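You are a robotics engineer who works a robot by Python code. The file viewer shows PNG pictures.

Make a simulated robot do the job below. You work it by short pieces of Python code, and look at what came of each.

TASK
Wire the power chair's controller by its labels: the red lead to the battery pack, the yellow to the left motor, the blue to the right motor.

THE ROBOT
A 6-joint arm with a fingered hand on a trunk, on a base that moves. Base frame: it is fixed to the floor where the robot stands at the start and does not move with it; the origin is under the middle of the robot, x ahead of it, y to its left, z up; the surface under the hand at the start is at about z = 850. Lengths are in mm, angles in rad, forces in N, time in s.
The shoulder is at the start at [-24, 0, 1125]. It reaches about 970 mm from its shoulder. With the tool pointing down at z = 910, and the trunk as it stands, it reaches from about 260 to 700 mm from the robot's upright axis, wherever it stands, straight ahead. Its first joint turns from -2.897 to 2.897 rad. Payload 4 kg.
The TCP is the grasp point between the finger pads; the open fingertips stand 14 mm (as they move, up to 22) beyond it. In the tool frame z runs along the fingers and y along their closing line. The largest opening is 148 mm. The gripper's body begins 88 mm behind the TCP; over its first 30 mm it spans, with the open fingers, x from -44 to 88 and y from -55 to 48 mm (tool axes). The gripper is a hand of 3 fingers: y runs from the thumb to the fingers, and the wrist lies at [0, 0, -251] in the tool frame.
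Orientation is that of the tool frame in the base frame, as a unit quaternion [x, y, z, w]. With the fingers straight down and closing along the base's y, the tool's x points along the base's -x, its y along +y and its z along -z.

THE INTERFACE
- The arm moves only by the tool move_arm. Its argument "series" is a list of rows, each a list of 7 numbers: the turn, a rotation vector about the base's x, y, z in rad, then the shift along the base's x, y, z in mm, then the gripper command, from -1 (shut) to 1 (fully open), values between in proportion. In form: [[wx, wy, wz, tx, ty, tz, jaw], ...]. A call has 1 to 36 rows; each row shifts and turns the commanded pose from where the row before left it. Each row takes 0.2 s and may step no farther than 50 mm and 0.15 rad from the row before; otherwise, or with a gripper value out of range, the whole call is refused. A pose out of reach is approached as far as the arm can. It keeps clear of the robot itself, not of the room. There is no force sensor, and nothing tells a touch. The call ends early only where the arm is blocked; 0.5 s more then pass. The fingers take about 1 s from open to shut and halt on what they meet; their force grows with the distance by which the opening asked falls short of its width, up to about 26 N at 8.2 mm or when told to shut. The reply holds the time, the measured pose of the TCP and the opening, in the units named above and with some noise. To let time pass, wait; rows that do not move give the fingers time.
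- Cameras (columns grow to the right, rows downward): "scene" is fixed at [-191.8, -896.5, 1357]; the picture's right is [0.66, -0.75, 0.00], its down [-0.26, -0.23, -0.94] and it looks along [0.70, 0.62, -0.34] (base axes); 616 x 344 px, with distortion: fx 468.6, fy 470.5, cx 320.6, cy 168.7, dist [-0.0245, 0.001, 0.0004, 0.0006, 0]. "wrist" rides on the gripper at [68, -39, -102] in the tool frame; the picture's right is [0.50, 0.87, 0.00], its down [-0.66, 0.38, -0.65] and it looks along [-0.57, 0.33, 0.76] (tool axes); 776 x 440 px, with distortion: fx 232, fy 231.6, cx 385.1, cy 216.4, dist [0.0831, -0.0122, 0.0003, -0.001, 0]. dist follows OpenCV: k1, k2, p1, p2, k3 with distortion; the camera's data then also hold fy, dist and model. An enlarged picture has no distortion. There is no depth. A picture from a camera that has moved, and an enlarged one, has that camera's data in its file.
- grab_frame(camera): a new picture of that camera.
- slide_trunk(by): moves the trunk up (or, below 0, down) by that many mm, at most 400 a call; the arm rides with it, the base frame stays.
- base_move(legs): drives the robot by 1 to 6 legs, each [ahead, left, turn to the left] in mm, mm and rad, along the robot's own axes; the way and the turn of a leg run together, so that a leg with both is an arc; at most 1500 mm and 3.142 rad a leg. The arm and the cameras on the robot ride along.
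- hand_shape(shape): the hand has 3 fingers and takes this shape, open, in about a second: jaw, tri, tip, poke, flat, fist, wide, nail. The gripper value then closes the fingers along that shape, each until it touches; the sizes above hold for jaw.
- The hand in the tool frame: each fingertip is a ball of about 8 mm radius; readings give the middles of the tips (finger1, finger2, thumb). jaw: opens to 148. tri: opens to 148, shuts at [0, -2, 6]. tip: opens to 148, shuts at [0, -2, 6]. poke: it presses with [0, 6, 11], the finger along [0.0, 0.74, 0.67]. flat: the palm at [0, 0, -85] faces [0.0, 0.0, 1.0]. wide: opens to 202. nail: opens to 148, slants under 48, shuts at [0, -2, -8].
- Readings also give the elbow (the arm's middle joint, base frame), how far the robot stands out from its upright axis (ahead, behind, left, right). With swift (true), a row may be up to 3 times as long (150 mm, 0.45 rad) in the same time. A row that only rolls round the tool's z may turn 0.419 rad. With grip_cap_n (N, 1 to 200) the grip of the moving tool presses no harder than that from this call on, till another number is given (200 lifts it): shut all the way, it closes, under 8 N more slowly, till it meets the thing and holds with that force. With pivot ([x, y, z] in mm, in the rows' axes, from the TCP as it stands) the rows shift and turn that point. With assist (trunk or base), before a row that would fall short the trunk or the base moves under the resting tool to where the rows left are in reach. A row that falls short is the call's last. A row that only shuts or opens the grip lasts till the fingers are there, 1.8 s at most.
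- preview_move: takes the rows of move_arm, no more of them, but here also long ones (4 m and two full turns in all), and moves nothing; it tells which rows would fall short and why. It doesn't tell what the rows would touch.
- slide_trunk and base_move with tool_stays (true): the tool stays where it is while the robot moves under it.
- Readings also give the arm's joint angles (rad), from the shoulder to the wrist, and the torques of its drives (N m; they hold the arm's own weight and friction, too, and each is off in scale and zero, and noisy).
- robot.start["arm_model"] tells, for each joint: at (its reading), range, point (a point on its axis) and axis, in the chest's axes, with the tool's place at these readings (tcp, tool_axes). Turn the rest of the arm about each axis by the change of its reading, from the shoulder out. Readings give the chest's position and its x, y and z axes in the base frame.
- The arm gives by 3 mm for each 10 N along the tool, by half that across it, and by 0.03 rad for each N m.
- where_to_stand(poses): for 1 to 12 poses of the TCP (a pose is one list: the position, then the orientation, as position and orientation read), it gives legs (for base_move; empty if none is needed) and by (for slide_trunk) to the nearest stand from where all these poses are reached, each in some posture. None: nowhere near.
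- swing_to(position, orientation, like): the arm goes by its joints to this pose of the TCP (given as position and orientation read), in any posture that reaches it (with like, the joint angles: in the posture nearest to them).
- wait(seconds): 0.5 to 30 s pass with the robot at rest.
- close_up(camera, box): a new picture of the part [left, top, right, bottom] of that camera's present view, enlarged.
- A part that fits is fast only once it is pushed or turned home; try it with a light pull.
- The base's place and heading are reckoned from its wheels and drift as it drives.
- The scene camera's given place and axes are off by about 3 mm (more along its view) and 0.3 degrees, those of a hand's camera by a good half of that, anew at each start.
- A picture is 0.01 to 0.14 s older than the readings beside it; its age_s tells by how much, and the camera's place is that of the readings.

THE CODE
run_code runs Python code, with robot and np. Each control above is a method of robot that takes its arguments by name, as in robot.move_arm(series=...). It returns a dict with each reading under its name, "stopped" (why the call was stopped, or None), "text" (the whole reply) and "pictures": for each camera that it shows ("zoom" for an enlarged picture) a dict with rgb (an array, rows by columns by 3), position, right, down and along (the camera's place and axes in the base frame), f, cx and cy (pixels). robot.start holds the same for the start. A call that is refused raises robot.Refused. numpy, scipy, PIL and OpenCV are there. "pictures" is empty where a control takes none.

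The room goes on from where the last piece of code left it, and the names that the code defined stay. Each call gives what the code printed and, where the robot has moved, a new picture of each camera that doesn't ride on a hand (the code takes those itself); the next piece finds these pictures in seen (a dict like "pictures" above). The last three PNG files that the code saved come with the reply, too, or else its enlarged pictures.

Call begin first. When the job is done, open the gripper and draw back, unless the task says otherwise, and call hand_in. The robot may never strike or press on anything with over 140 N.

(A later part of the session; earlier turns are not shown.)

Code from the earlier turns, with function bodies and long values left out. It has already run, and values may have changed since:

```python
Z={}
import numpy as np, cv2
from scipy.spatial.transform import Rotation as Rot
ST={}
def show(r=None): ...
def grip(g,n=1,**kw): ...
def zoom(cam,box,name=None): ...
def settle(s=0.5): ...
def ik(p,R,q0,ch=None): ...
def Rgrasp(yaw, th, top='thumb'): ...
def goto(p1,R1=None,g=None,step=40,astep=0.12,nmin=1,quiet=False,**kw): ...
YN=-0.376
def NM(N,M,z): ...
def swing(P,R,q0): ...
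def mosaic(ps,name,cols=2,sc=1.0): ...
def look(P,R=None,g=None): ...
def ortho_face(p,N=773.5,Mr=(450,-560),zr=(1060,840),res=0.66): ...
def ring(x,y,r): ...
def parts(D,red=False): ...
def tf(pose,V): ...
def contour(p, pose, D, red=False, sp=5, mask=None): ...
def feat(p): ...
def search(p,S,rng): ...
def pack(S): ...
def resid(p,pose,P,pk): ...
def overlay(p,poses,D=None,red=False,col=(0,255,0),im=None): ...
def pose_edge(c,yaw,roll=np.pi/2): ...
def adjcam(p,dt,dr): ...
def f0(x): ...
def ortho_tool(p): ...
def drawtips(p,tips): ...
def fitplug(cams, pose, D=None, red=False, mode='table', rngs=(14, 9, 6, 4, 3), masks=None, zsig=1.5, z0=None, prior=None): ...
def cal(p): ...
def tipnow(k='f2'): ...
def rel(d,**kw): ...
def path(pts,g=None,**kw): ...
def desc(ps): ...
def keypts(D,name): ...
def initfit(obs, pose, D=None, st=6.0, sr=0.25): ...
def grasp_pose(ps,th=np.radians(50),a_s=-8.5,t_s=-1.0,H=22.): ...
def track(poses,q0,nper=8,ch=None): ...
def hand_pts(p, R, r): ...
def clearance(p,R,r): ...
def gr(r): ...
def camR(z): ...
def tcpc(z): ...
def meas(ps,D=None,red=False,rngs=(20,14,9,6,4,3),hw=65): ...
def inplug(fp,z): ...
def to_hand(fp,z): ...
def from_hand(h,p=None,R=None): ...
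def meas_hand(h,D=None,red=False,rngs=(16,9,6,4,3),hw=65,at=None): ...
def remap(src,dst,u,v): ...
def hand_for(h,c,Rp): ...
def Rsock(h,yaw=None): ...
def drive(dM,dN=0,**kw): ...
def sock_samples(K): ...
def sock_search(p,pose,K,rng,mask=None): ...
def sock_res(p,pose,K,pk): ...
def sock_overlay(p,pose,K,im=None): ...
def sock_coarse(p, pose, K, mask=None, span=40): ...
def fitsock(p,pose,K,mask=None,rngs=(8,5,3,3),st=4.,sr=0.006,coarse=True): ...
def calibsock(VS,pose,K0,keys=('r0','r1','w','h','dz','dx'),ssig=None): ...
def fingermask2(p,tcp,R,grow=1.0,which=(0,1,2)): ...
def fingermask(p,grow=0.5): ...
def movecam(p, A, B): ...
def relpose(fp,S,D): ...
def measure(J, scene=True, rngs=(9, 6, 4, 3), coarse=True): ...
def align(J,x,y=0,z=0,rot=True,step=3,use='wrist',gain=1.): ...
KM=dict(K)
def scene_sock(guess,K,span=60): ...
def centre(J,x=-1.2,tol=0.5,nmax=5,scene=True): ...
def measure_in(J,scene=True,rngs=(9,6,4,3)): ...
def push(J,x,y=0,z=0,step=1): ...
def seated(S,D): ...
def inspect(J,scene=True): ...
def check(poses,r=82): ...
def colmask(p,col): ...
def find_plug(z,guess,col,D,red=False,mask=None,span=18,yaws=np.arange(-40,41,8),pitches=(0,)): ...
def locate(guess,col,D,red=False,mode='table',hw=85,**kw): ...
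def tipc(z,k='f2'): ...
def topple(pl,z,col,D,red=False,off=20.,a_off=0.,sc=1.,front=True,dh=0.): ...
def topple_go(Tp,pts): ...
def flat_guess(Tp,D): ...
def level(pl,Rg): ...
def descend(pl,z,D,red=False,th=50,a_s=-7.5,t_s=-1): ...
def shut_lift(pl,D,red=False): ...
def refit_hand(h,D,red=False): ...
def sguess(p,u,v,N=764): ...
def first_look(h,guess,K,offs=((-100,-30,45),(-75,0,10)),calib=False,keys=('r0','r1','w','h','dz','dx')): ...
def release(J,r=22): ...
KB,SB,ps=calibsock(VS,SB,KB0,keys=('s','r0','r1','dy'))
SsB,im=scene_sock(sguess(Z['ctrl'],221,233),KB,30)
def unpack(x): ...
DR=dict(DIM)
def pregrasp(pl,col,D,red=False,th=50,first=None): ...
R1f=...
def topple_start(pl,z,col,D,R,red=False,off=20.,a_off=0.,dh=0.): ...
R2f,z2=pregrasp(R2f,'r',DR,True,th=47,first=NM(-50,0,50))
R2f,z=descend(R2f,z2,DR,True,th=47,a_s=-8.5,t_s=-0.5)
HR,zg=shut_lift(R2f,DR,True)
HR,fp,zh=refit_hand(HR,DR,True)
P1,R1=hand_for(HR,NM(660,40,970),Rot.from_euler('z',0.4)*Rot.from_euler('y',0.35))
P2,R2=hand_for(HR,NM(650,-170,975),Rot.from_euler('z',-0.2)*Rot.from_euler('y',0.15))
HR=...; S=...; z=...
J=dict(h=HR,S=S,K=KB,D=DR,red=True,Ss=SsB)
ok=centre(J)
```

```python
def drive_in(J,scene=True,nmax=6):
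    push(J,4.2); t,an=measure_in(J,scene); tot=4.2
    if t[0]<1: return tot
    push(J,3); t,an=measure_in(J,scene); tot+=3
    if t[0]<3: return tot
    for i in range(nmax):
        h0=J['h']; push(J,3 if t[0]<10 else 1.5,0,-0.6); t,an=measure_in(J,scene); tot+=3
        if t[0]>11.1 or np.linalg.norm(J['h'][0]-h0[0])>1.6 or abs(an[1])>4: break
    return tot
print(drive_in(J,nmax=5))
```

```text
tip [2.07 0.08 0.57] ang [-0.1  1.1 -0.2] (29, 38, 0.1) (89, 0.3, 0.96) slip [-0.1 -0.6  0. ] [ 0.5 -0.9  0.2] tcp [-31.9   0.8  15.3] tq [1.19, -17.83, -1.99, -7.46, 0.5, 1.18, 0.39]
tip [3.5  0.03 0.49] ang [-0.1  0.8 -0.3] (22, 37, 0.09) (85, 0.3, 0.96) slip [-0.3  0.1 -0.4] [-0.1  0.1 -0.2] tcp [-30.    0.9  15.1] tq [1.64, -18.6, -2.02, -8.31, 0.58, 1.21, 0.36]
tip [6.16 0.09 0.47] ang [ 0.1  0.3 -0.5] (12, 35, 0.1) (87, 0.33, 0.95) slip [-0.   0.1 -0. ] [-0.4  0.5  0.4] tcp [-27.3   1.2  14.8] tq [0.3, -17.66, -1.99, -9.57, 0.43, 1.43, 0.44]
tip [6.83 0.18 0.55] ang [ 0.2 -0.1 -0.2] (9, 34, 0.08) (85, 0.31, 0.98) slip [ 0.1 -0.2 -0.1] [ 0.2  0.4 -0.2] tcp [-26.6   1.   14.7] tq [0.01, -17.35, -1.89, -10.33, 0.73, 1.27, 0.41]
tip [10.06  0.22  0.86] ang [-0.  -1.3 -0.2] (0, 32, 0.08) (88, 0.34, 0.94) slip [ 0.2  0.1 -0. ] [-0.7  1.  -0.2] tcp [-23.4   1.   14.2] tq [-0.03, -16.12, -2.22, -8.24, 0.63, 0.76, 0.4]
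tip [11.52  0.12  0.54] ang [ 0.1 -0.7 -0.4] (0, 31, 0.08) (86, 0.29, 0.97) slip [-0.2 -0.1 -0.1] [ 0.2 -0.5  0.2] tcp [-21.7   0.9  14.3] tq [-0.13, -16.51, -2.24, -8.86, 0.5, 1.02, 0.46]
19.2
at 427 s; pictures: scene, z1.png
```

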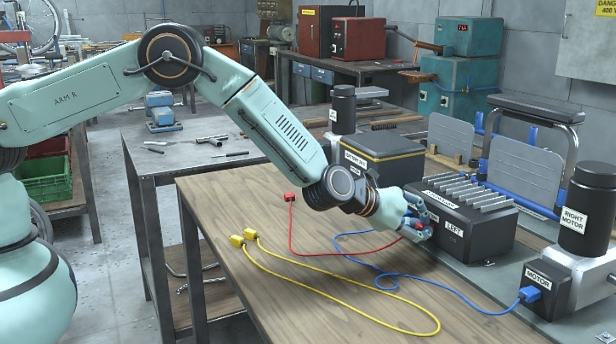

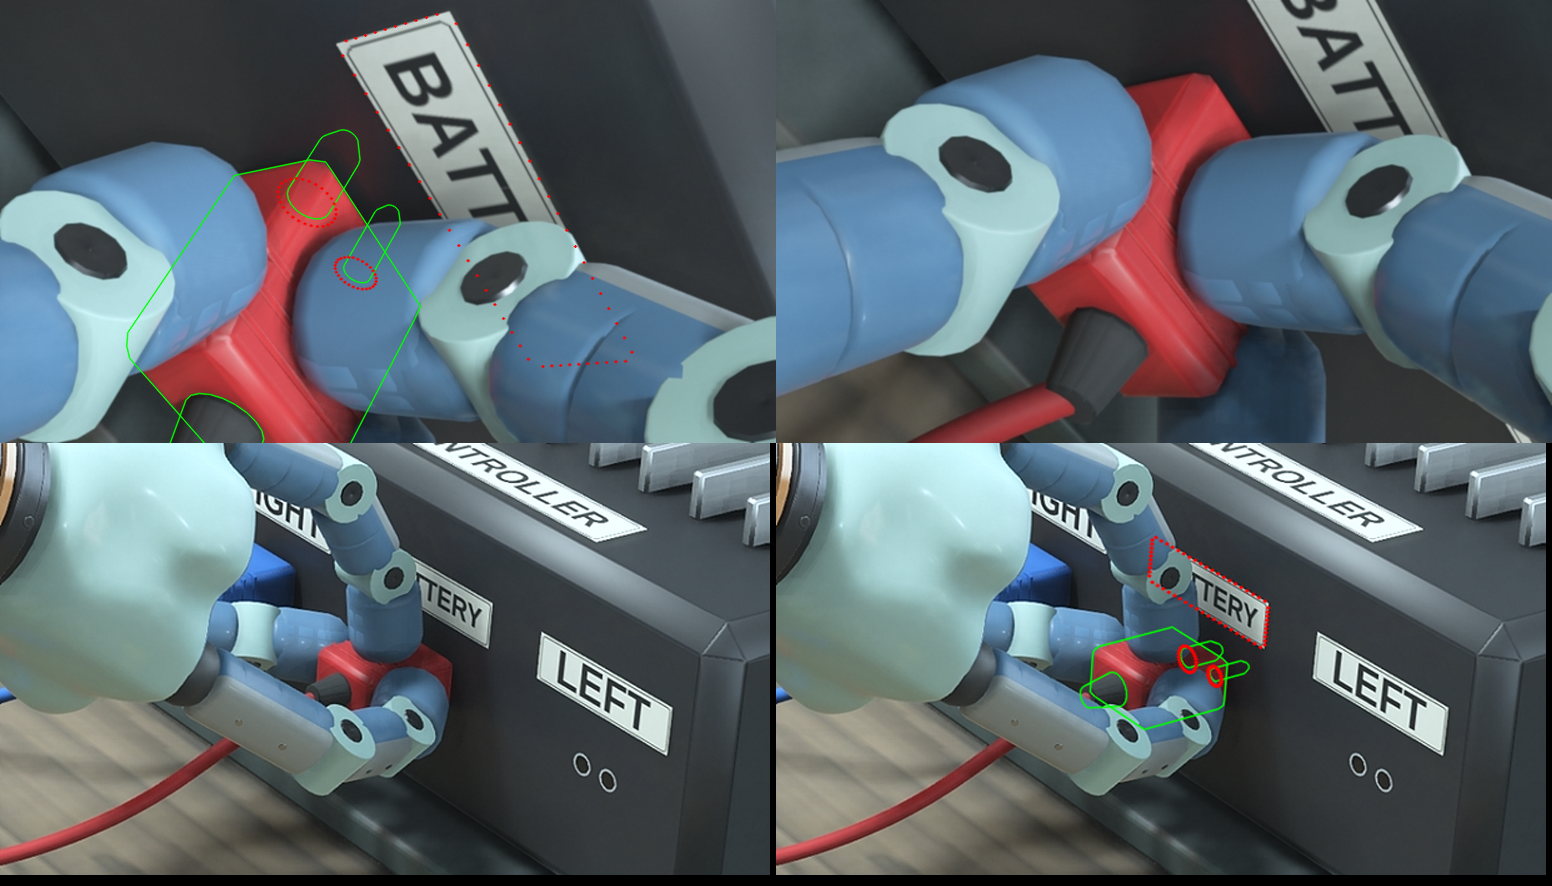

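```python
push(J,2); measure_in(J)
push(J,-8.5,0,1.8,step=2); t,an=measure_in(J)
if t[0]>11.1:
    push(J,2); release(J,24); JR2=dict(J)
```

```text
tip [11.55  0.25  0.67] ang [ 0.2 -0.5  0.3] (0, 31, 0.07) (82, 0.26, 0.95) slip [ 0.2 -0.1 -0.1] [ 0.5  0.3 -0.1] tcp [-21.7   0.6  14.4] tq [-0.98, -17.6, -1.77, -10.84, 0.82, 1.64, 0.46]
tip [11.57  0.22  0.58] ang [-0.1 -0.5  0.2] (0, 31, 0.03) (85, 0.28, 0.95) slip [0.2 0.6 0.5] [-0.1 -0.4 -0.2] tcp [-22.4   1.   14.1] tq [1.08, -15.96, -2.1, -4.66, -0.02, 0.39, 0.46]
[[25.7, 15.0, 5.2], [-25.2, 13.7, 5.9], [-0.2, -28.1, 5.6]] [1.91, -19.87, -2.3, -8.98, 0.82, 1.47, 0.37]
front face rel socket [0.01 0.11 0.42] ang [ 0.1 -0.6  0.4] (0, 57, 0.05) (123, 0.13, 0.98)
at 437 s; pictures: scene, z1.png
```

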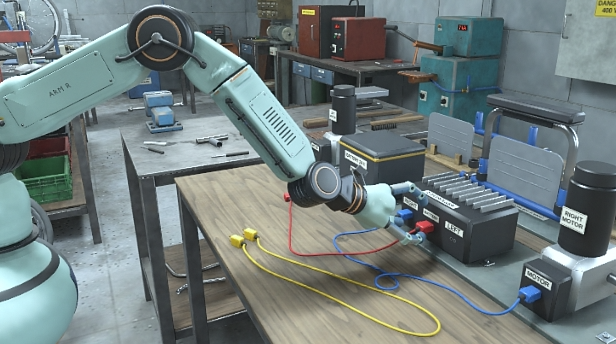

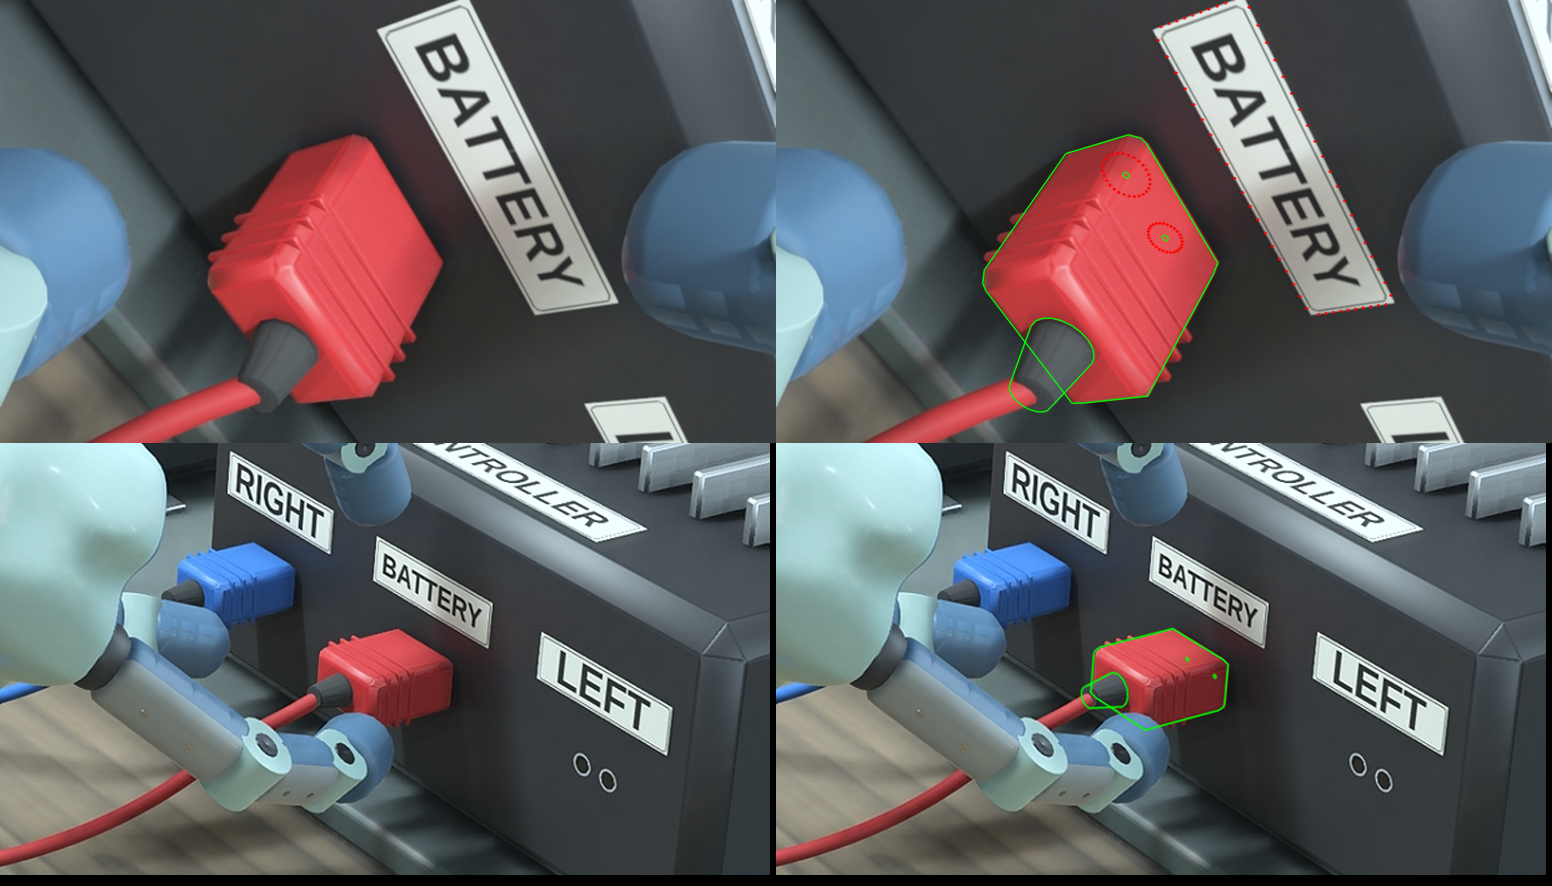

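```python
push(J,-30,0,40,step=10); rel(NM(-60,0,90),step=25,quiet=True)
SsP,im1=scene_sock(sguess(Z['bat'],366,281),KB,30)
SsM,im2=scene_sock(sguess(Z['bat'],135,139),KM,30)
a=zoom('scene',[250,170,370,238])
mosaic([im1,im2,a],'z1.png')
Pg,Rg=grasp_pose(R1f,np.radians(49),a_s=-8.5,H=26)
q,e=ik(Pg+[0,0,200],Rg,[0.4,0.5,0,1.6,-2.1,-1.0,2.1]); print(q,e)
Pi,Ri=hand_for(HR,NM(745,95,905),Rsock(HR))
print(track([(Pg+[0,0,200],Rg),(Pg,Rg),(Pg+[0,0,80],Rg),(Pi+NM(-90,-20,45),Ri),(Pi,Ri)],q,4).round(2))
```

```text
scene sock c=[ 738.3 -182.2  903. ] NM=[753.6 101.7 903. ] yaw=-21.5 pitchup=0.0 h_z=-0.0 (14, 0, 0.46)
scene sock c=[824.9  42.5 906.2] NM=[751.7 342.5 906.2] yaw=-21.5 pitchup=-0.0 h_z=0.0 (9, 8, 0.55)
[ 0.425  0.548  0.     1.385 -2.312 -1.077  2.468] 6.487488473652038e-13
[[ 0.42  0.61  0.    1.43 -2.26 -1.    2.38  0.  ]
 [ 0.42  0.68  0.    1.46 -2.21 -0.94  2.29  0.  ]
 [ 0.41  0.76  0.    1.47 -2.15 -0.88  2.2   0.  ]
 [ 0.41  0.85  0.    1.46 -2.1  -0.84  2.11  0.  ]
 [ 0.41  0.81  0.    1.46 -2.12 -0.86  2.15  0.  ]
 [ 0.41  0.78  0.    1.47 -2.14 -0.88  2.18  0.  ]
 [ 0.41  0.74  0.    1.47 -2.17 -0.9   2.22  0.  ]
 [ 0.41  0.71  0.    1.47 -2.19 -0.92  2.25  0.  ]
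 [ 0.43  0.62  0.    1.7  -1.79 -0.68  2.07  0.  ]
 [ 0.41  0.57  0.    1.88 -1.17 -0.54  1.7   0.  ]
 [ 0.35  0.57  0.    1.98 -0.45 -0.56  1.27  0.  ]
 [ 0.26  0.6   0.    2.    0.15 -0.67  1.01  0.  ]
 [ 0.26  0.65  0.    1.92  0.17 -0.65  1.    0.  ]
 [ 0.25  0.71  0.    1.83  0.19 -0.61  0.99  0.  ]
 [ 0.25  0.77  0.    1.73  0.2  -0.58  0.97  0.  ]
 [ 0.24  0.83  0.    1.63  0.23 -0.54  0.95  0.  ]]
at 440 s; pictures: scene, z1.png
```

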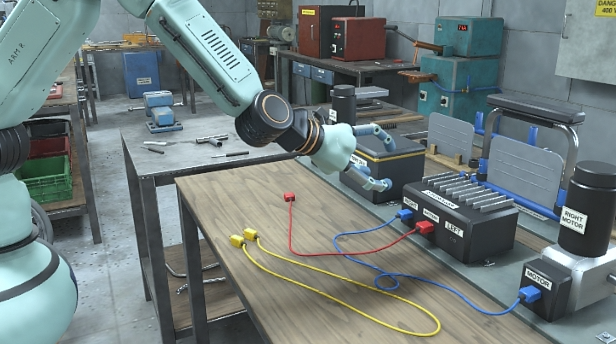

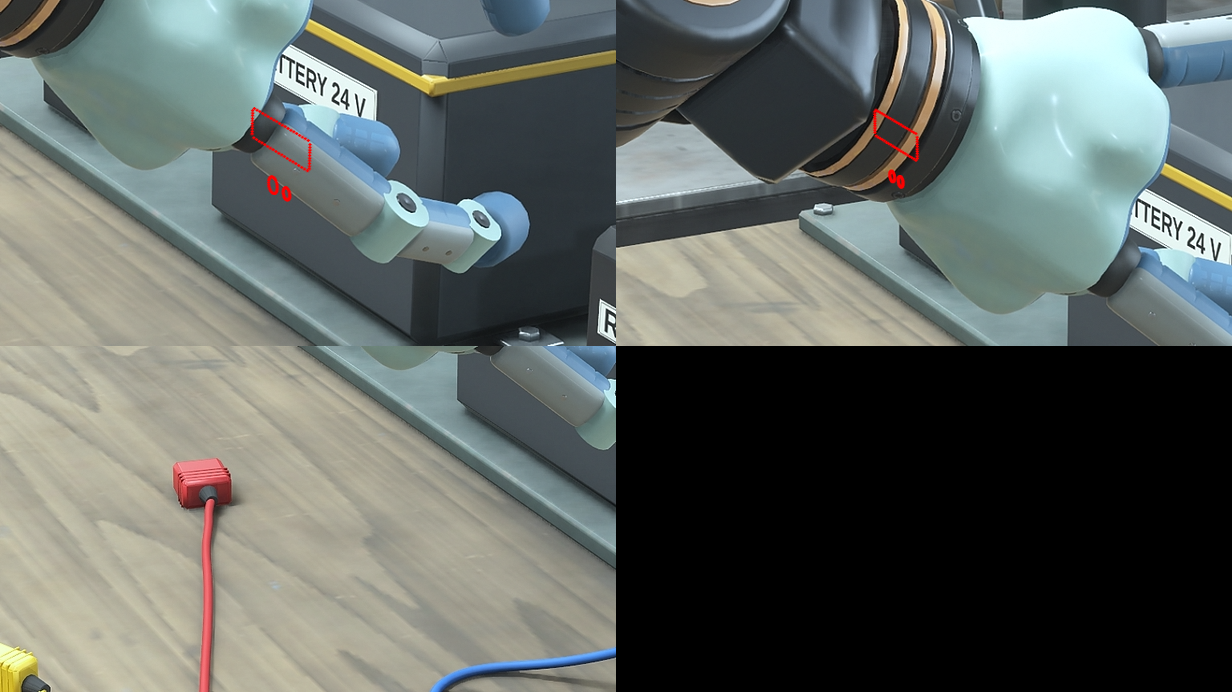

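```python
def scene_sock_img(sc,guess,K,span=20):
    g=sock_coarse(sc,guess,K,None,span); Ss,q_=fitsock(sc,g,K,coarse=False,st=8,rngs=(6,4,3,3)); print('scene sock',desc(Ss),q_); return Ss,sock_overlay(sc,Ss,K)
SsP,im1=scene_sock_img(Z['bat'],sguess(Z['bat'],366,281),KB)
SsM,im2=scene_sock_img(Z['bat'],sguess(Z['bat'],135,139),KM)
mosaic([im1,im2],'z2.png')
Rm_=Rgrasp(np.radians(15),np.radians(35),'f1')
plan=[(NM(560,-60,1130),Rm_)]
if check(plan,40):
    goto(*plan[0],quiet=True); show()
    swing(NM(540,40,1130),Rgrasp(np.radians(30),np.radians(45),'f1'),[0.4,0.3,0,1.6,-2.1,-0.8,2.3])
```

```text
scene sock c=[ 745.9 -191.5  900.9] NM=[764.1  95.7 900.9] yaw=-21.5 pitchup=-0.0 h_z=-0.1 (56, 60, 0.14)
scene sock c=[833.8  31.4 899.8] NM=[764.1 335.4 899.8] yaw=-21.5 pitchup=-0.0 h_z=-0.1 (52, 60, 0.17)
ik err 0.0 min|J6| 0.59 J5 0.8 1.9 J7 -1.19 -0.42 max step 0.28 end [ 0.78  0.28  0.    1.67  0.8   0.91 -0.42]
clear (153.6, 10, 1)
t 442.2 pos [502.4, -258.7, 1127.7] q [0.881, 0.363, 0.299, 0.04] w 63.2 stop None
  tips [[35.4, 19.9, 6.2], [-35.8, 20.5, 5.9], [-0.3, -40.4, 4.8]] J [0.768, 0.284, 0.0, 1.669, 0.803, 0.902, -0.419] base [15.4, 39.9, -0.004] trunk [-275.0, 42.0]
ik [ 0.69  0.24  0.    1.81 -2.08 -0.97  2.36] 0.0
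t 447.0 pos [515.5, -160.2, 1129.5] q [0.8, 0.461, 0.384, 0.001] w 63.2 stop None
  tips [[35.4, 19.9, 6.2], [-35.8, 20.5, 5.9], [-0.3, -40.4, 4.8]] J [0.691, 0.237, 0.0, 1.813, -2.082, -0.974, 2.358] base [15.4, 39.9, -0.004] trunk [-275.0, 42.0]
at 447 s; pictures: scene, z2.png
```

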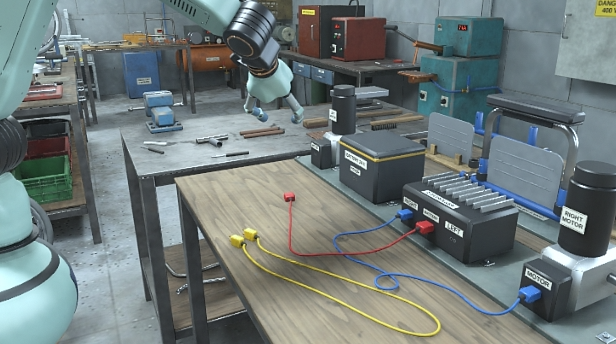

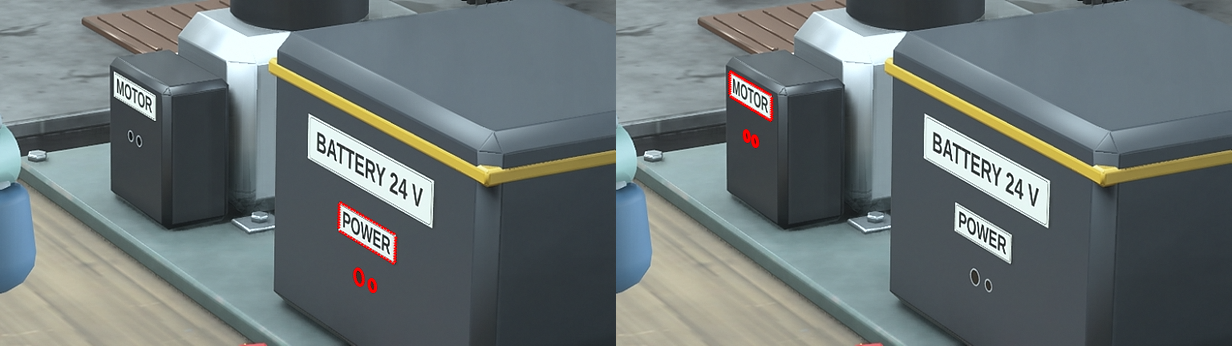

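```python
Pg,Rg=grasp_pose(R1f,np.radians(48),a_s=-8.5,H=26)
plan=[(Pg+[0,0,100],Rg),(Pg+[0,0,55]+Rg.apply([0,0,-10]),Rg)]
if check(plan,40):
    goto(*plan[0],g=gr(60),quiet=True); goto(*plan[1],step=15,quiet=True)
    R1f,z=locate(R1f,'r',DR,True,mode='free',yaws=np.arange(-24,25,8),span=15)
    R1f,z2=pregrasp(R1f,'r',DR,True,th=48,first=np.array([0,0,10.]))
    mosaic([z['ov'],z2['ov']],'z1.png')
```

```text
ik err 0.0 min|J6| 0.9 J5 -2.24 -2.09 J7 2.23 2.33 max step 0.09 end [ 0.42  0.73  0.    1.47 -2.19 -0.9   2.23]
clear (60.8, 5, 7)
  plug c=[627.3 -70.8 857.8] NM=[609.5 164.5 857.8] yaw=56.5 pitchup=0.3 h_z=-0.3 (226, 0.3, 1.0)
ik err 0.0 min|J6| 0.9 J5 -2.2 -1.99 J7 1.94 2.25 max step 0.04 end [ 0.46  0.88  0.    1.42 -1.99 -1.01  1.94]
clear (22.7, 10, 7)
  plug c=[626.3 -70.2 858. ] NM=[608.3 164.7 858. ] yaw=56.5 pitchup=0.0 h_z=0.6 (210, 0.32, 1.0)
at 454 s; pictures: scene, z1.png
```

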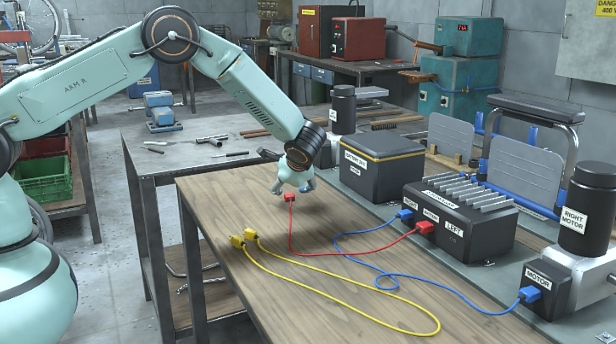

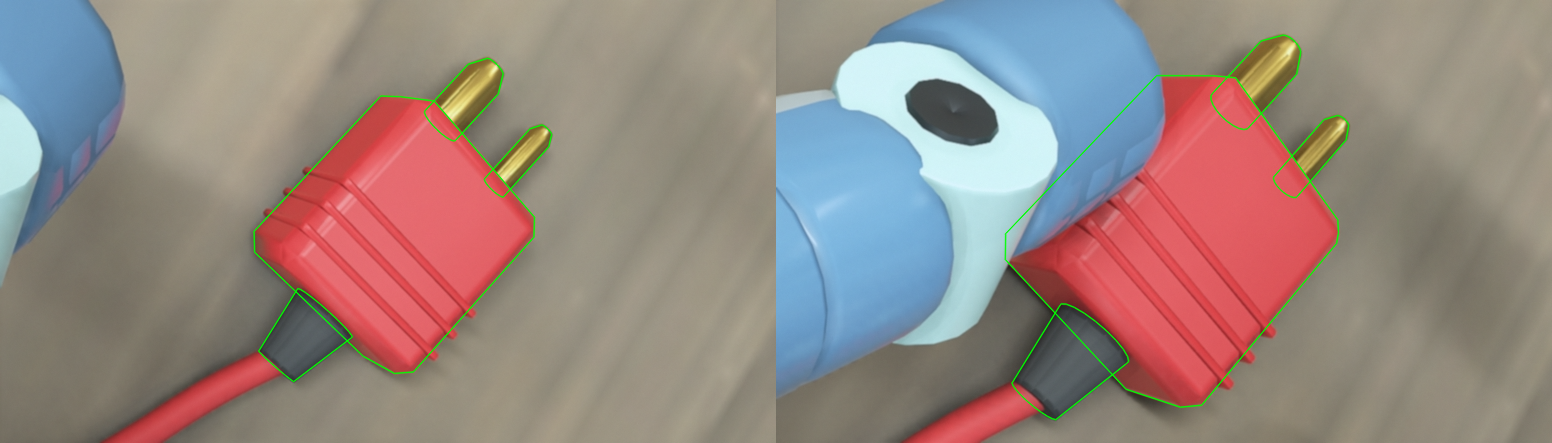

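```python
R1f,z=descend(R1f,z2,DR,True,th=45,a_s=-8.5,t_s=2.0)
rel([0,0,-2.0],g=gr(27),nmin=3,quiet=True)
R1f,z=meas(R1f,DR,True); inplug(R1f,z); print(ST['r']['joint torques'])
mosaic([z['ov'],zoom('scene',[240,160,345,220])],'z1.png')
```

```text
plug c=[627.1 -70.9 857.9] NM=[609.3 164.3 857.9] yaw=56.6 pitchup=0.2 h_z=0.4 (259, 0.32, 1.0)
  err [  0.7   1.  -13.1]
  plug c=[627.2 -70.7 858. ] NM=[609.3 164.5 858. ] yaw=56.6 pitchup=-0.1 h_z=0.3 (268, 0.29, 0.99)
  err [ 0.4 -0.6 -3.4]
  plug c=[627.  -70.3 857.8] NM=[609.  164.9 857.8] yaw=56.5 pitchup=0.0 h_z=0.3 (268, 0.29, 1.0)
  tips in plug frame: top [22.2 -0.6 35.1] right [-10.7 -26.9   0.7] left [-10.5  26.8   1.6] theta 45.3
  err [-0.2 -0.1 -2.1]
  plug c=[629.1 -67.7 858.7] NM=[610.  168.  858.7] yaw=58.1 pitchup=0.1 h_z=0.2 (230, 0.34, 0.99)
  tips in plug frame: top [14.2  0.7 26.4] right [-11.6 -20.2   0.6] left [-10.   20.    2.2] theta 45.3
[1.09, -16.44, -1.61, -5.55, 0.21, 0.0, 0.47]
at 460 s; pictures: scene, z1.png
```

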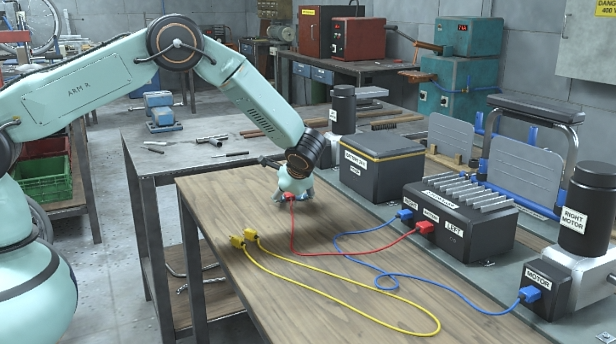

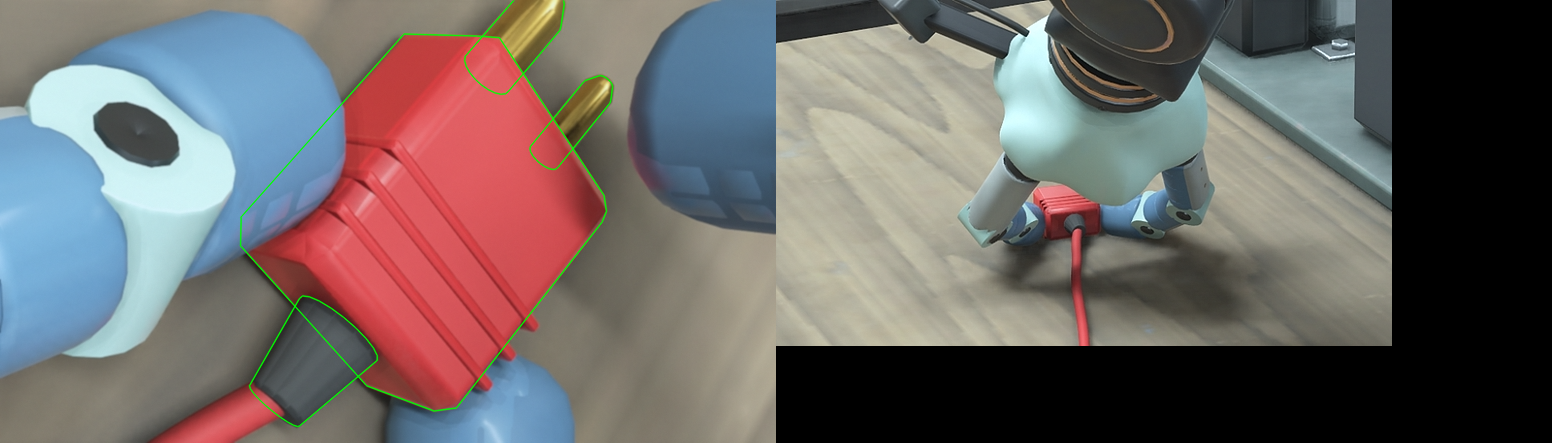

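```python
HR,zg=shut_lift(R1f,DR,True)
HR,fp,zh=refit_hand(HR,DR,True); show()
mosaic([zg['ov'],zh['ov'],zh],'z1.png')
```

```text
plug c=[629.5 -68.4 858.6] NM=[610.7 167.5 858.6] yaw=60.7 pitchup=-1.2 h_z=-1.6 (181, 0.28, 0.96)
  tips in plug frame: top [-3.7 -1.5 17.2] right [-11.  -17.7   2.3] left [-10.   17.5   3. ] theta 46.5
[163, 163, 163, 161, 57, 53, 40, 38, 30, 25, 24, 17]
  plug c=[629.9 -69.3 896.5] NM=[611.4 166.9 896.5] yaw=57.9 pitchup=-2.8 h_z=2.7 (166, 0.3, 0.98)
  tips in plug frame: top [-0.6  0.2 18.9] right [-11.1 -17.6   2.6] left [-10.6  18.8   1.5] theta 48.0
t 465.6 pos [624.9, -74.4, 910.0] q [0.674, 0.631, 0.373, -0.094] w 31.4 stop None
  tips [[7.0, 4.9, 0.7], [-18.4, 10.4, 4.5], [-0.3, -21.2, 4.2]] J [0.449, 0.848, 0.0, 1.401, -2.063, -1.005, 2.037] base [15.4, 39.9, -0.004] trunk [-275.0, 42.0]
at 466 s; pictures: scene, z1.png
```

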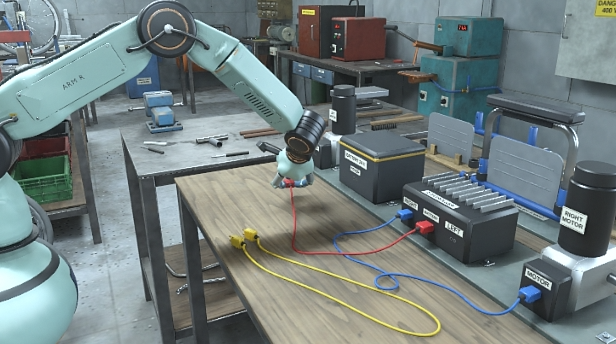

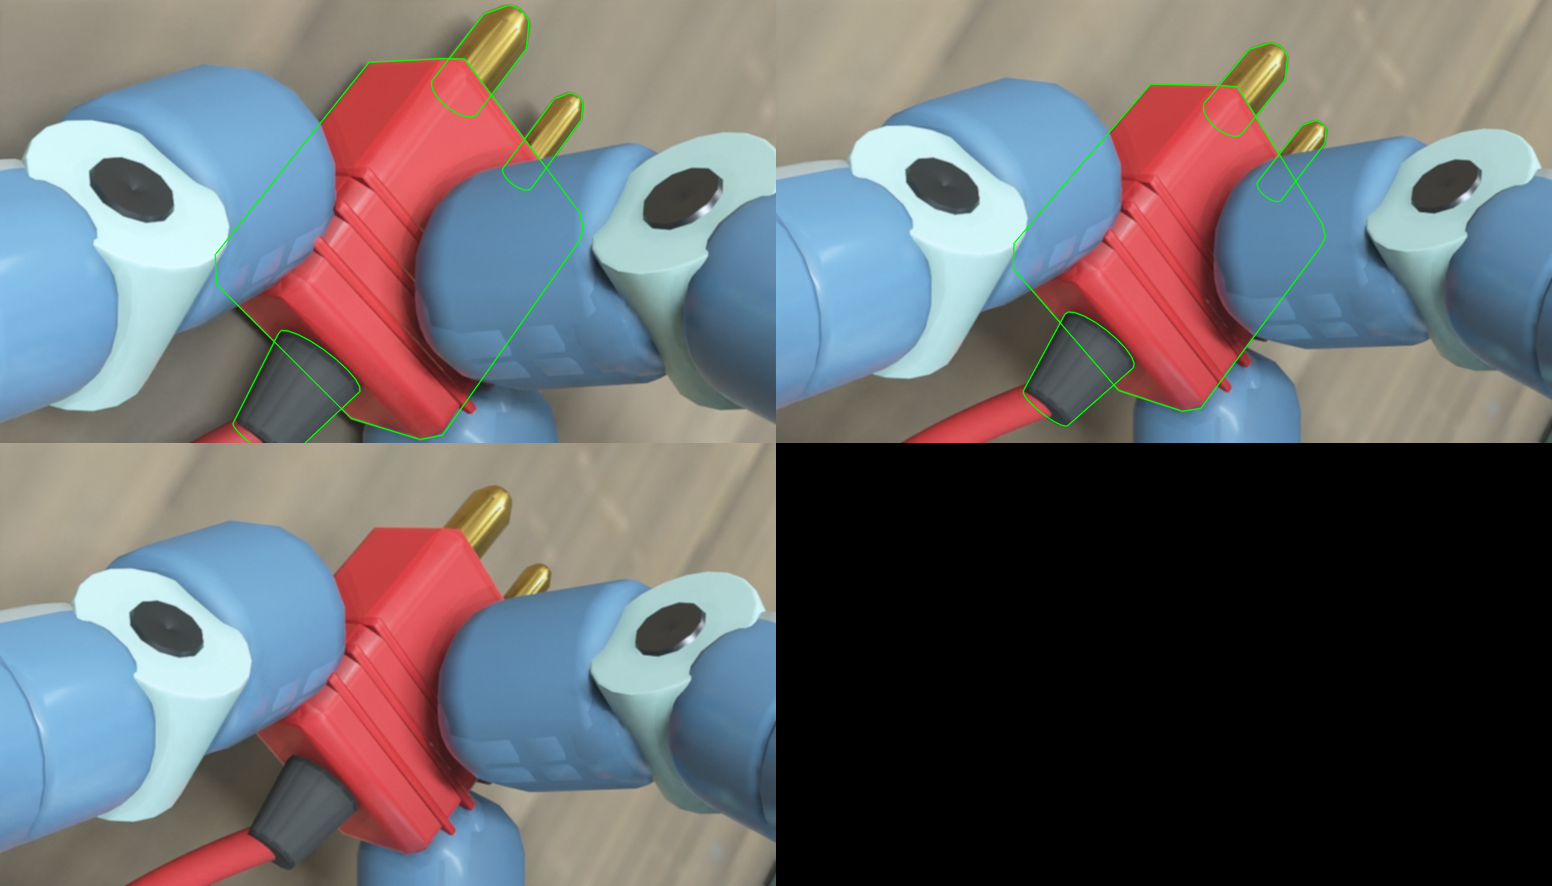

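```python
grip(-1,3); HR,fp,zh=meas_hand(HR,DR,True,hw=75,rngs=(9,6,4,3)); print(ST['r']['fingertips'])
SP=(NM(771,95,905),Rot.from_euler('z',YN))
Pi,Ri=hand_for(HR,SP[0]+NM(-100,-10,45),Rsock(HR)); Pj,Rj=hand_for(HR,SP[0]+NM(-15,0,0),Rsock(HR))
print(track([(ST['cp'],ST['cR']),(ST['cp']+[0,0,50],ST['cR']),(Pi,Ri),(Pj,Rj)],ST['r']['joint angles'],6).round(2))
print(clearance(Pj,Rj,10))
```

```text
plug c=[629.9 -69.3 896.5] NM=[611.4 166.9 896.5] yaw=57.9 pitchup=-2.8 h_z=2.7 (166, 0.32, 0.99) | change in hand [-0.  0. -0.] [ 0. -0.  0.]
[[7.0, 4.9, 0.7], [-18.4, 10.4, 4.5], [-0.3, -21.2, 4.2]]
[[ 0.45  0.83  0.    1.41 -2.07 -1.    2.05  0.  ]
 [ 0.45  0.81  0.    1.41 -2.08 -1.01  2.06  0.  ]
 [ 0.45  0.8   0.    1.42 -2.08 -1.02  2.07  0.  ]
 [ 0.45  0.78  0.    1.42 -2.09 -1.03  2.09  0.  ]
 [ 0.45  0.77  0.    1.42 -2.1  -1.03  2.1   0.  ]
 [ 0.45  0.76  0.    1.42 -2.11 -1.04  2.11  0.  ]
 [ 0.45  0.69  0.    1.56 -1.95 -0.86  2.12  0.  ]
 [ 0.44  0.63  0.    1.68 -1.76 -0.68  2.1   0.  ]
 [ 0.41  0.59  0.    1.77 -1.5  -0.51  2.03  0.  ]
 [ 0.36  0.56  0.    1.83 -1.13 -0.36  1.86  0.  ]
 [ 0.3   0.56  0.    1.84 -0.47 -0.24  1.42  0.  ]
 [ 0.24  0.57  0.    1.81  0.52 -0.23  0.64  0.  ]
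 [ 0.24  0.61  0.    1.76  0.56 -0.22  0.6   0.  ]
 [ 0.24  0.65  0.    1.7   0.6  -0.2   0.56  0.  ]
 [ 0.24  0.7   0.    1.64  0.66 -0.19  0.5   0.  ]
 [ 0.24  0.74  0.    1.58  0.73 -0.17  0.42  0.  ]
 [ 0.24  0.78  0.    1.51  0.83 -0.16  0.32  0.  ]
 [ 0.24  0.82  0.    1.44  0.96 -0.14  0.19  0.  ]]
[(0.7, 0, 0), (1.1, 1, 0), (3.8, 2, 0)]
at 467 s; pictures: scene, 1000_zoom.png
```

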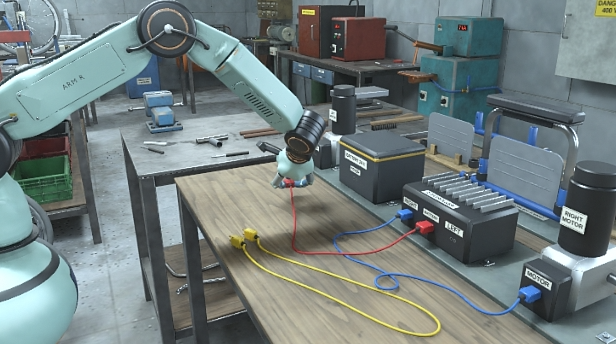

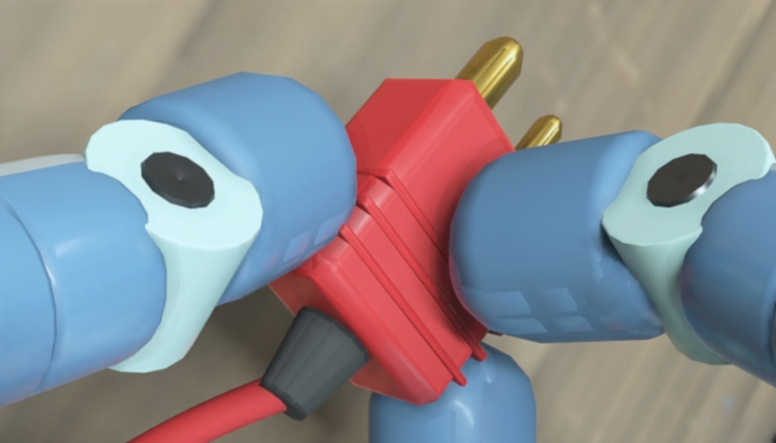

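```python
Rp=Rot.from_euler('z',np.radians(52))*Rot.from_euler('y',np.radians(4))
P,R=hand_for(HR,NM(608,160,860.5),Rp); print(check([(P+[0,0,6],R),(P,R)],24))
goto(P+[0,0,8],R,step=8,astep=0.05,quiet=True)
HR,fp,z=meas_hand(HR,DR,True,hw=75,rngs=(9,6,4,3))
rel([0,0,860-fp[0][2]],step=2,quiet=True)
grip(gr(24),2); rel([0,0,3],g=gr(33),nmin=2,quiet=True); settle()
rel([0,0,25],step=6,quiet=True)
R1f,z=locate((np.array([*fp[0][:2],859.]),Rot.from_euler('z',np.radians(52))),'r',DR,True,mode='free',pitches=(0,8),yaws=np.arange(-16,17,8),span=10)
mosaic([z['ov']],'z1.png',1)
```

```text
ik err 0.0 min|J6| 0.85 J5 -2.04 -1.92 J7 1.9 2.02 max step 0.03 end [ 0.44  0.85  0.    1.52 -1.92 -0.85  1.9 ]
clear (2.5, 10, 7)
True
  plug c=[626.3 -74.7 869.1] NM=[610.  160.5 869.1] yaw=51.9 pitchup=-4.5 h_z=0.0 (158, 0.32, 0.98) | change in hand [-0.4  0.2 -0.4] [-0.  -0.3  0.2]
  plug c=[625.5 -73.8 858.5] NM=[608.9 161.1 858.5] yaw=52.7 pitchup=0.2 h_z=0.4 (207, 0.28, 0.96)
at 474 s; pictures: scene, z1.png
```

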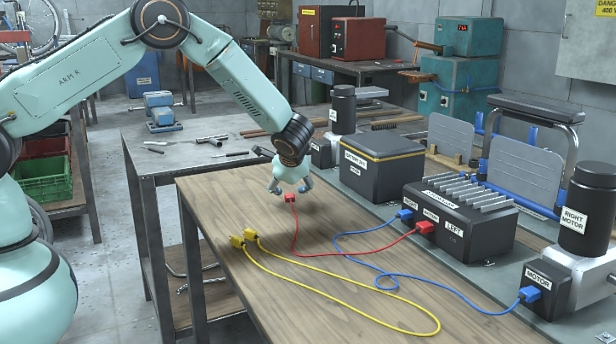

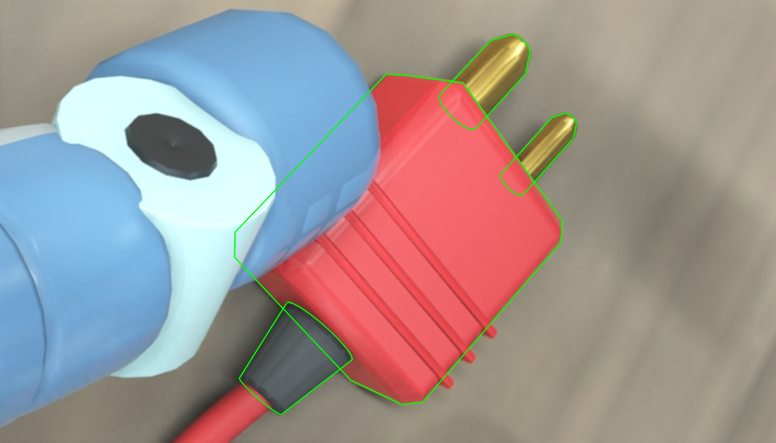

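```python
R1f,z=descend(R1f,z,DR,True,th=51,a_s=-6.0,t_s=2.5)
rel([0,0,-1.5],nmin=1,quiet=True)
HR,zg=shut_lift(R1f,DR,True)
HR,fp,zh=refit_hand(HR,DR,True); show()
mosaic([z['ov'],zg['ov'],zh['ov'],zh],'z1.png')
```

```text
plug c=[624.1 -74.5 857.9] NM=[607.9 159.8 857.9] yaw=52.5 pitchup=0.2 h_z=0.3 (238, 0.3, 0.99)
  err [  0.5   0.8 -12.9]
  plug c=[624.8 -74.1 858.2] NM=[608.4 160.5 858.2] yaw=52.6 pitchup=0.2 h_z=0.3 (250, 0.29, 0.99)
  err [-2.   0.4 -2.1]
  plug c=[624.9 -74.9 857.9] NM=[608.7 159.8 857.9] yaw=52.6 pitchup=0.2 h_z=0.4 (244, 0.33, 1.0)
  tips in plug frame: top [21.9 -0.2 37.7] right [ -8.9 -27.1   0.9] left [-7.8 26.3  1.7] theta 50.8
  err [ 0.3  0.1 -1.4]
  plug c=[625.6 -74.8 859.9] NM=[609.3 160.2 859.9] yaw=53.6 pitchup=-8.5 h_z=0.4 (122, 0.2, 0.99)
  tips in plug frame: top [ 0.3  1.1 15.4] right [ -5.7 -18.2   3.3] left [-5.5 20.   2.1] theta 59.5
[20, 20, 19, 18, 18, 17, 10, 10, 5, 5, 3, 3]
  plug c=[623.7 -76.3 893.6] NM=[608.2 158.1 893.6] yaw=57.0 pitchup=-11.0 h_z=10.9 (20, 0.17, 1.0)
  tips in plug frame: top [-29.2   2.1   2.9] right [-3.1 10.6 32.1] left [-3.2  2.  18.7] theta 62.9
t 485.6 pos [621.9, -76.8, 912.6] q [0.679, 0.595, 0.422, -0.086] w 0.0 stop None
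  tips [[-22.2, -11.1, -13.9], [14.0, 3.8, -5.4], [-0.1, 2.6, 1.9]] J [0.48, 0.841, 0.0, 1.484, -1.897, -1.012, 1.911] base [15.4, 39.9, -0.004] trunk [-275.0, 42.0]
at 487 s; pictures: scene, z1.png
```

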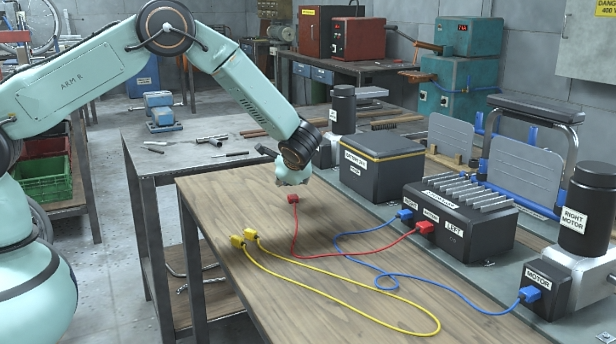

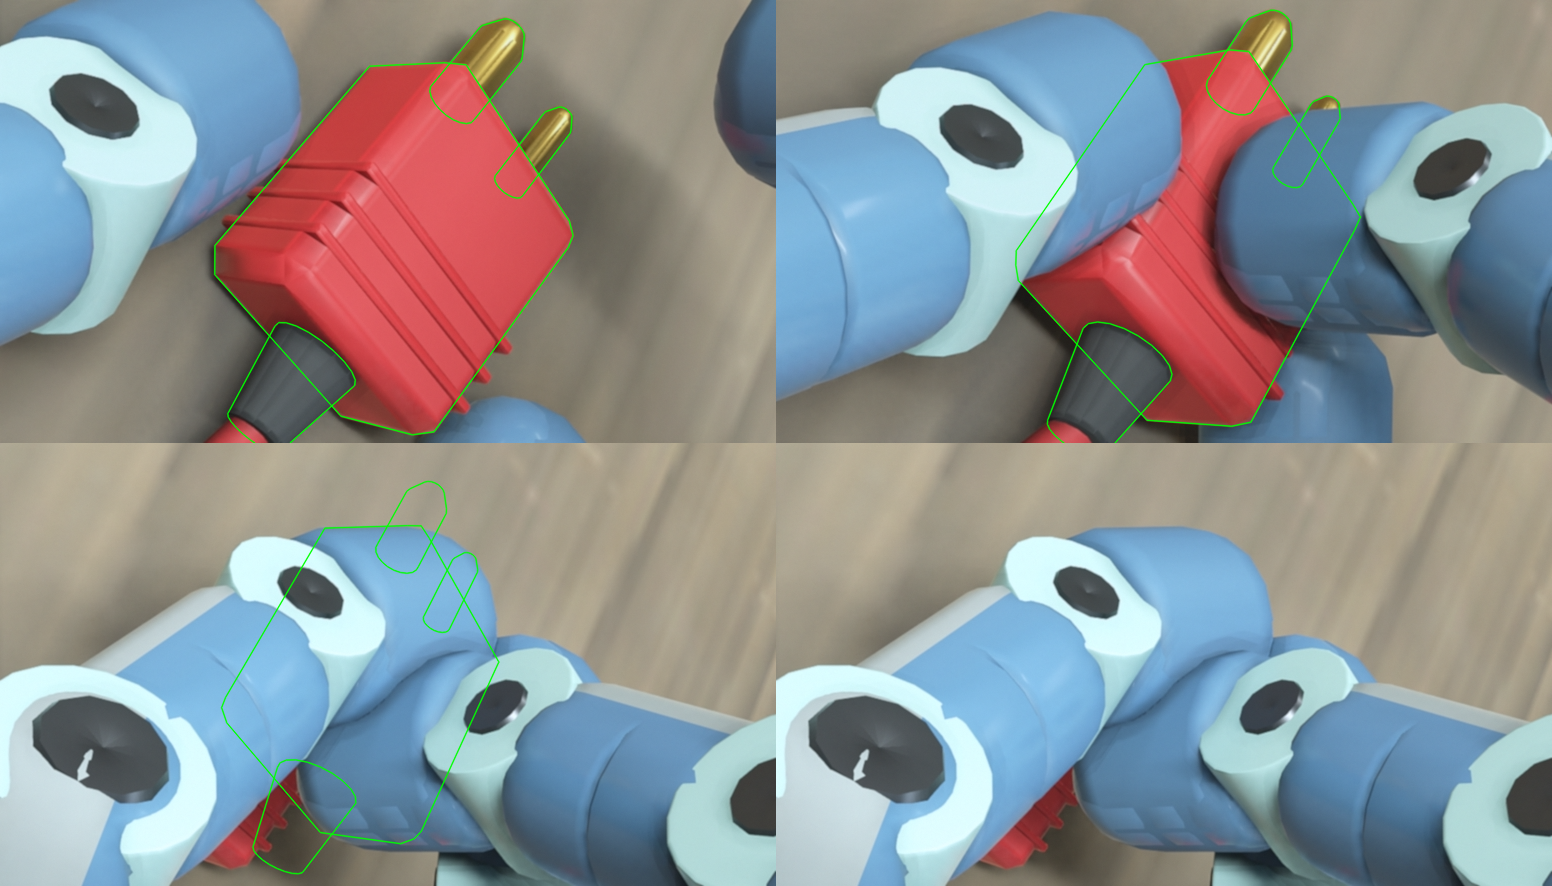

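```python
grip(gr(45),1); grip(gr(45),2); print(ST['r']['fingertips'])
R1f,z=locate((np.array([625,-75,859.]),Rot.from_euler('z',np.radians(52))),'r',DR,True,mode='free',pitches=(0,8),yaws=np.arange(-32,33,8),span=20)
mosaic([z['ov'],zoom('scene',[240,160,345,220])],'z1.png')
```

```text
[[39.0, 22.3, 6.4], [-39.1, 23.1, 5.9], [0.4, -45.0, 6.0]]
  plug c=[625.5 -85.5 858.4] NM=[613.3 150.1 858.4] yaw=56.3 pitchup=0.2 h_z=0.4 (239, 0.32, 1.0)
at 491 s; pictures: scene, z1.png
```

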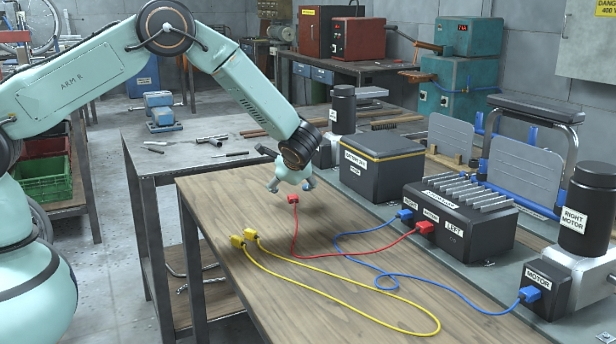

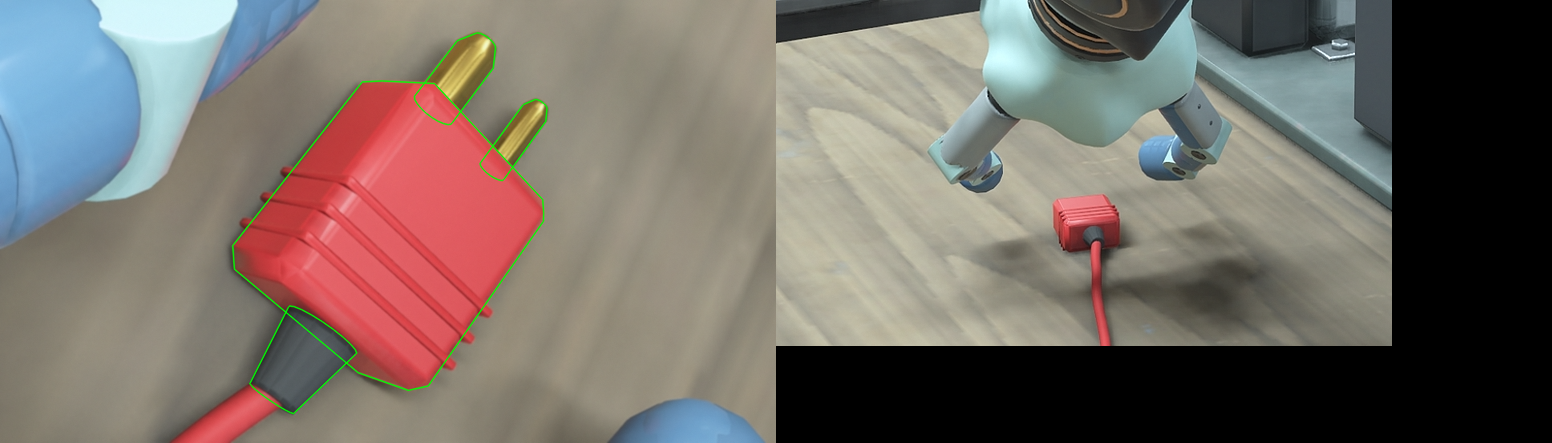

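```python
Pg,Rg=grasp_pose(R1f,np.radians(58),a_s=-6.5,t_s=3,H=26); print(clearance(Pg,Rg,31))
goto(Pg+[0,0,35],Rg,g=gr(35),step=10,astep=0.06,quiet=True)
R1f,z=meas(R1f,DR,True)
R1f,z=descend(R1f,z,DR,True,th=58,a_s=-6.5,t_s=3.0)
rel([0,0,-1.5],nmin=1,quiet=True)
for r_ in (27,22,17,14):
    grip(gr(r_),2); print(r_,ST['r']['width'],ST['r']['fingertips'])
R1f,zg=meas(R1f,DR,True); inplug(R1f,zg)
mosaic([z['ov'],zg['ov']],'z1.png')
```

```text
[(0.1, 6, 7), (0.3, 5, 7), (0.4, 11, 7)]
  plug c=[625.2 -86.3 857.9] NM=[613.2 149.3 857.9] yaw=56.4 pitchup=0.2 h_z=0.6 (164, 0.27, 0.98)
  plug c=[625.1 -86.1 857.1] NM=[613.1 149.4 857.1] yaw=56.4 pitchup=0.2 h_z=0.4 (213, 0.31, 0.99)
  err [ -0.9   0.4 -12.4]
  plug c=[624.9 -85.5 857.5] NM=[612.6 150.  857.5] yaw=56.5 pitchup=0.4 h_z=0.6 (208, 0.27, 0.99)
  err [ 0.6  0.5 -2.8]
  plug c=[626.4 -85.5 858.1] NM=[614.  150.5 858.1] yaw=56.6 pitchup=0.3 h_z=0.4 (207, 0.28, 0.99)
  tips in plug frame: top [17.1 -0.2 40.8] right [ -7.8 -26.4   1.6] left [-7.8 27.1  0.4] theta 58.0
  err [ 0.4 -0.5 -0.7]
27 34.5 [[18.5, 11.0, 5.0], [-19.8, 11.5, 4.1], [0.1, -23.7, 5.3]]
22 28.8 [[13.9, 8.6, 3.1], [-18.7, 10.6, 5.2], [0.0, -21.5, 6.0]]
17 26.7 [[4.2, 2.6, -0.6], [-15.9, 11.3, 5.0], [-0.4, -19.5, 4.9]]
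14 26.3 [[4.2, 2.6, -0.6], [-17.4, 12.0, 5.6], [0.0, -21.4, 5.3]]
  plug c=[625.9 -84.1 859.4] NM=[613.  151.6 859.4] yaw=55.0 pitchup=-7.9 h_z=-1.8 (52, 0.62, 0.77)
  tips in plug frame: top [-5.6 -2.1 17.9] right [ -5.1 -20.5   1.9] left [-7.  17.1  1.9] theta 66.2
at 502 s; pictures: scene, z1.png
```

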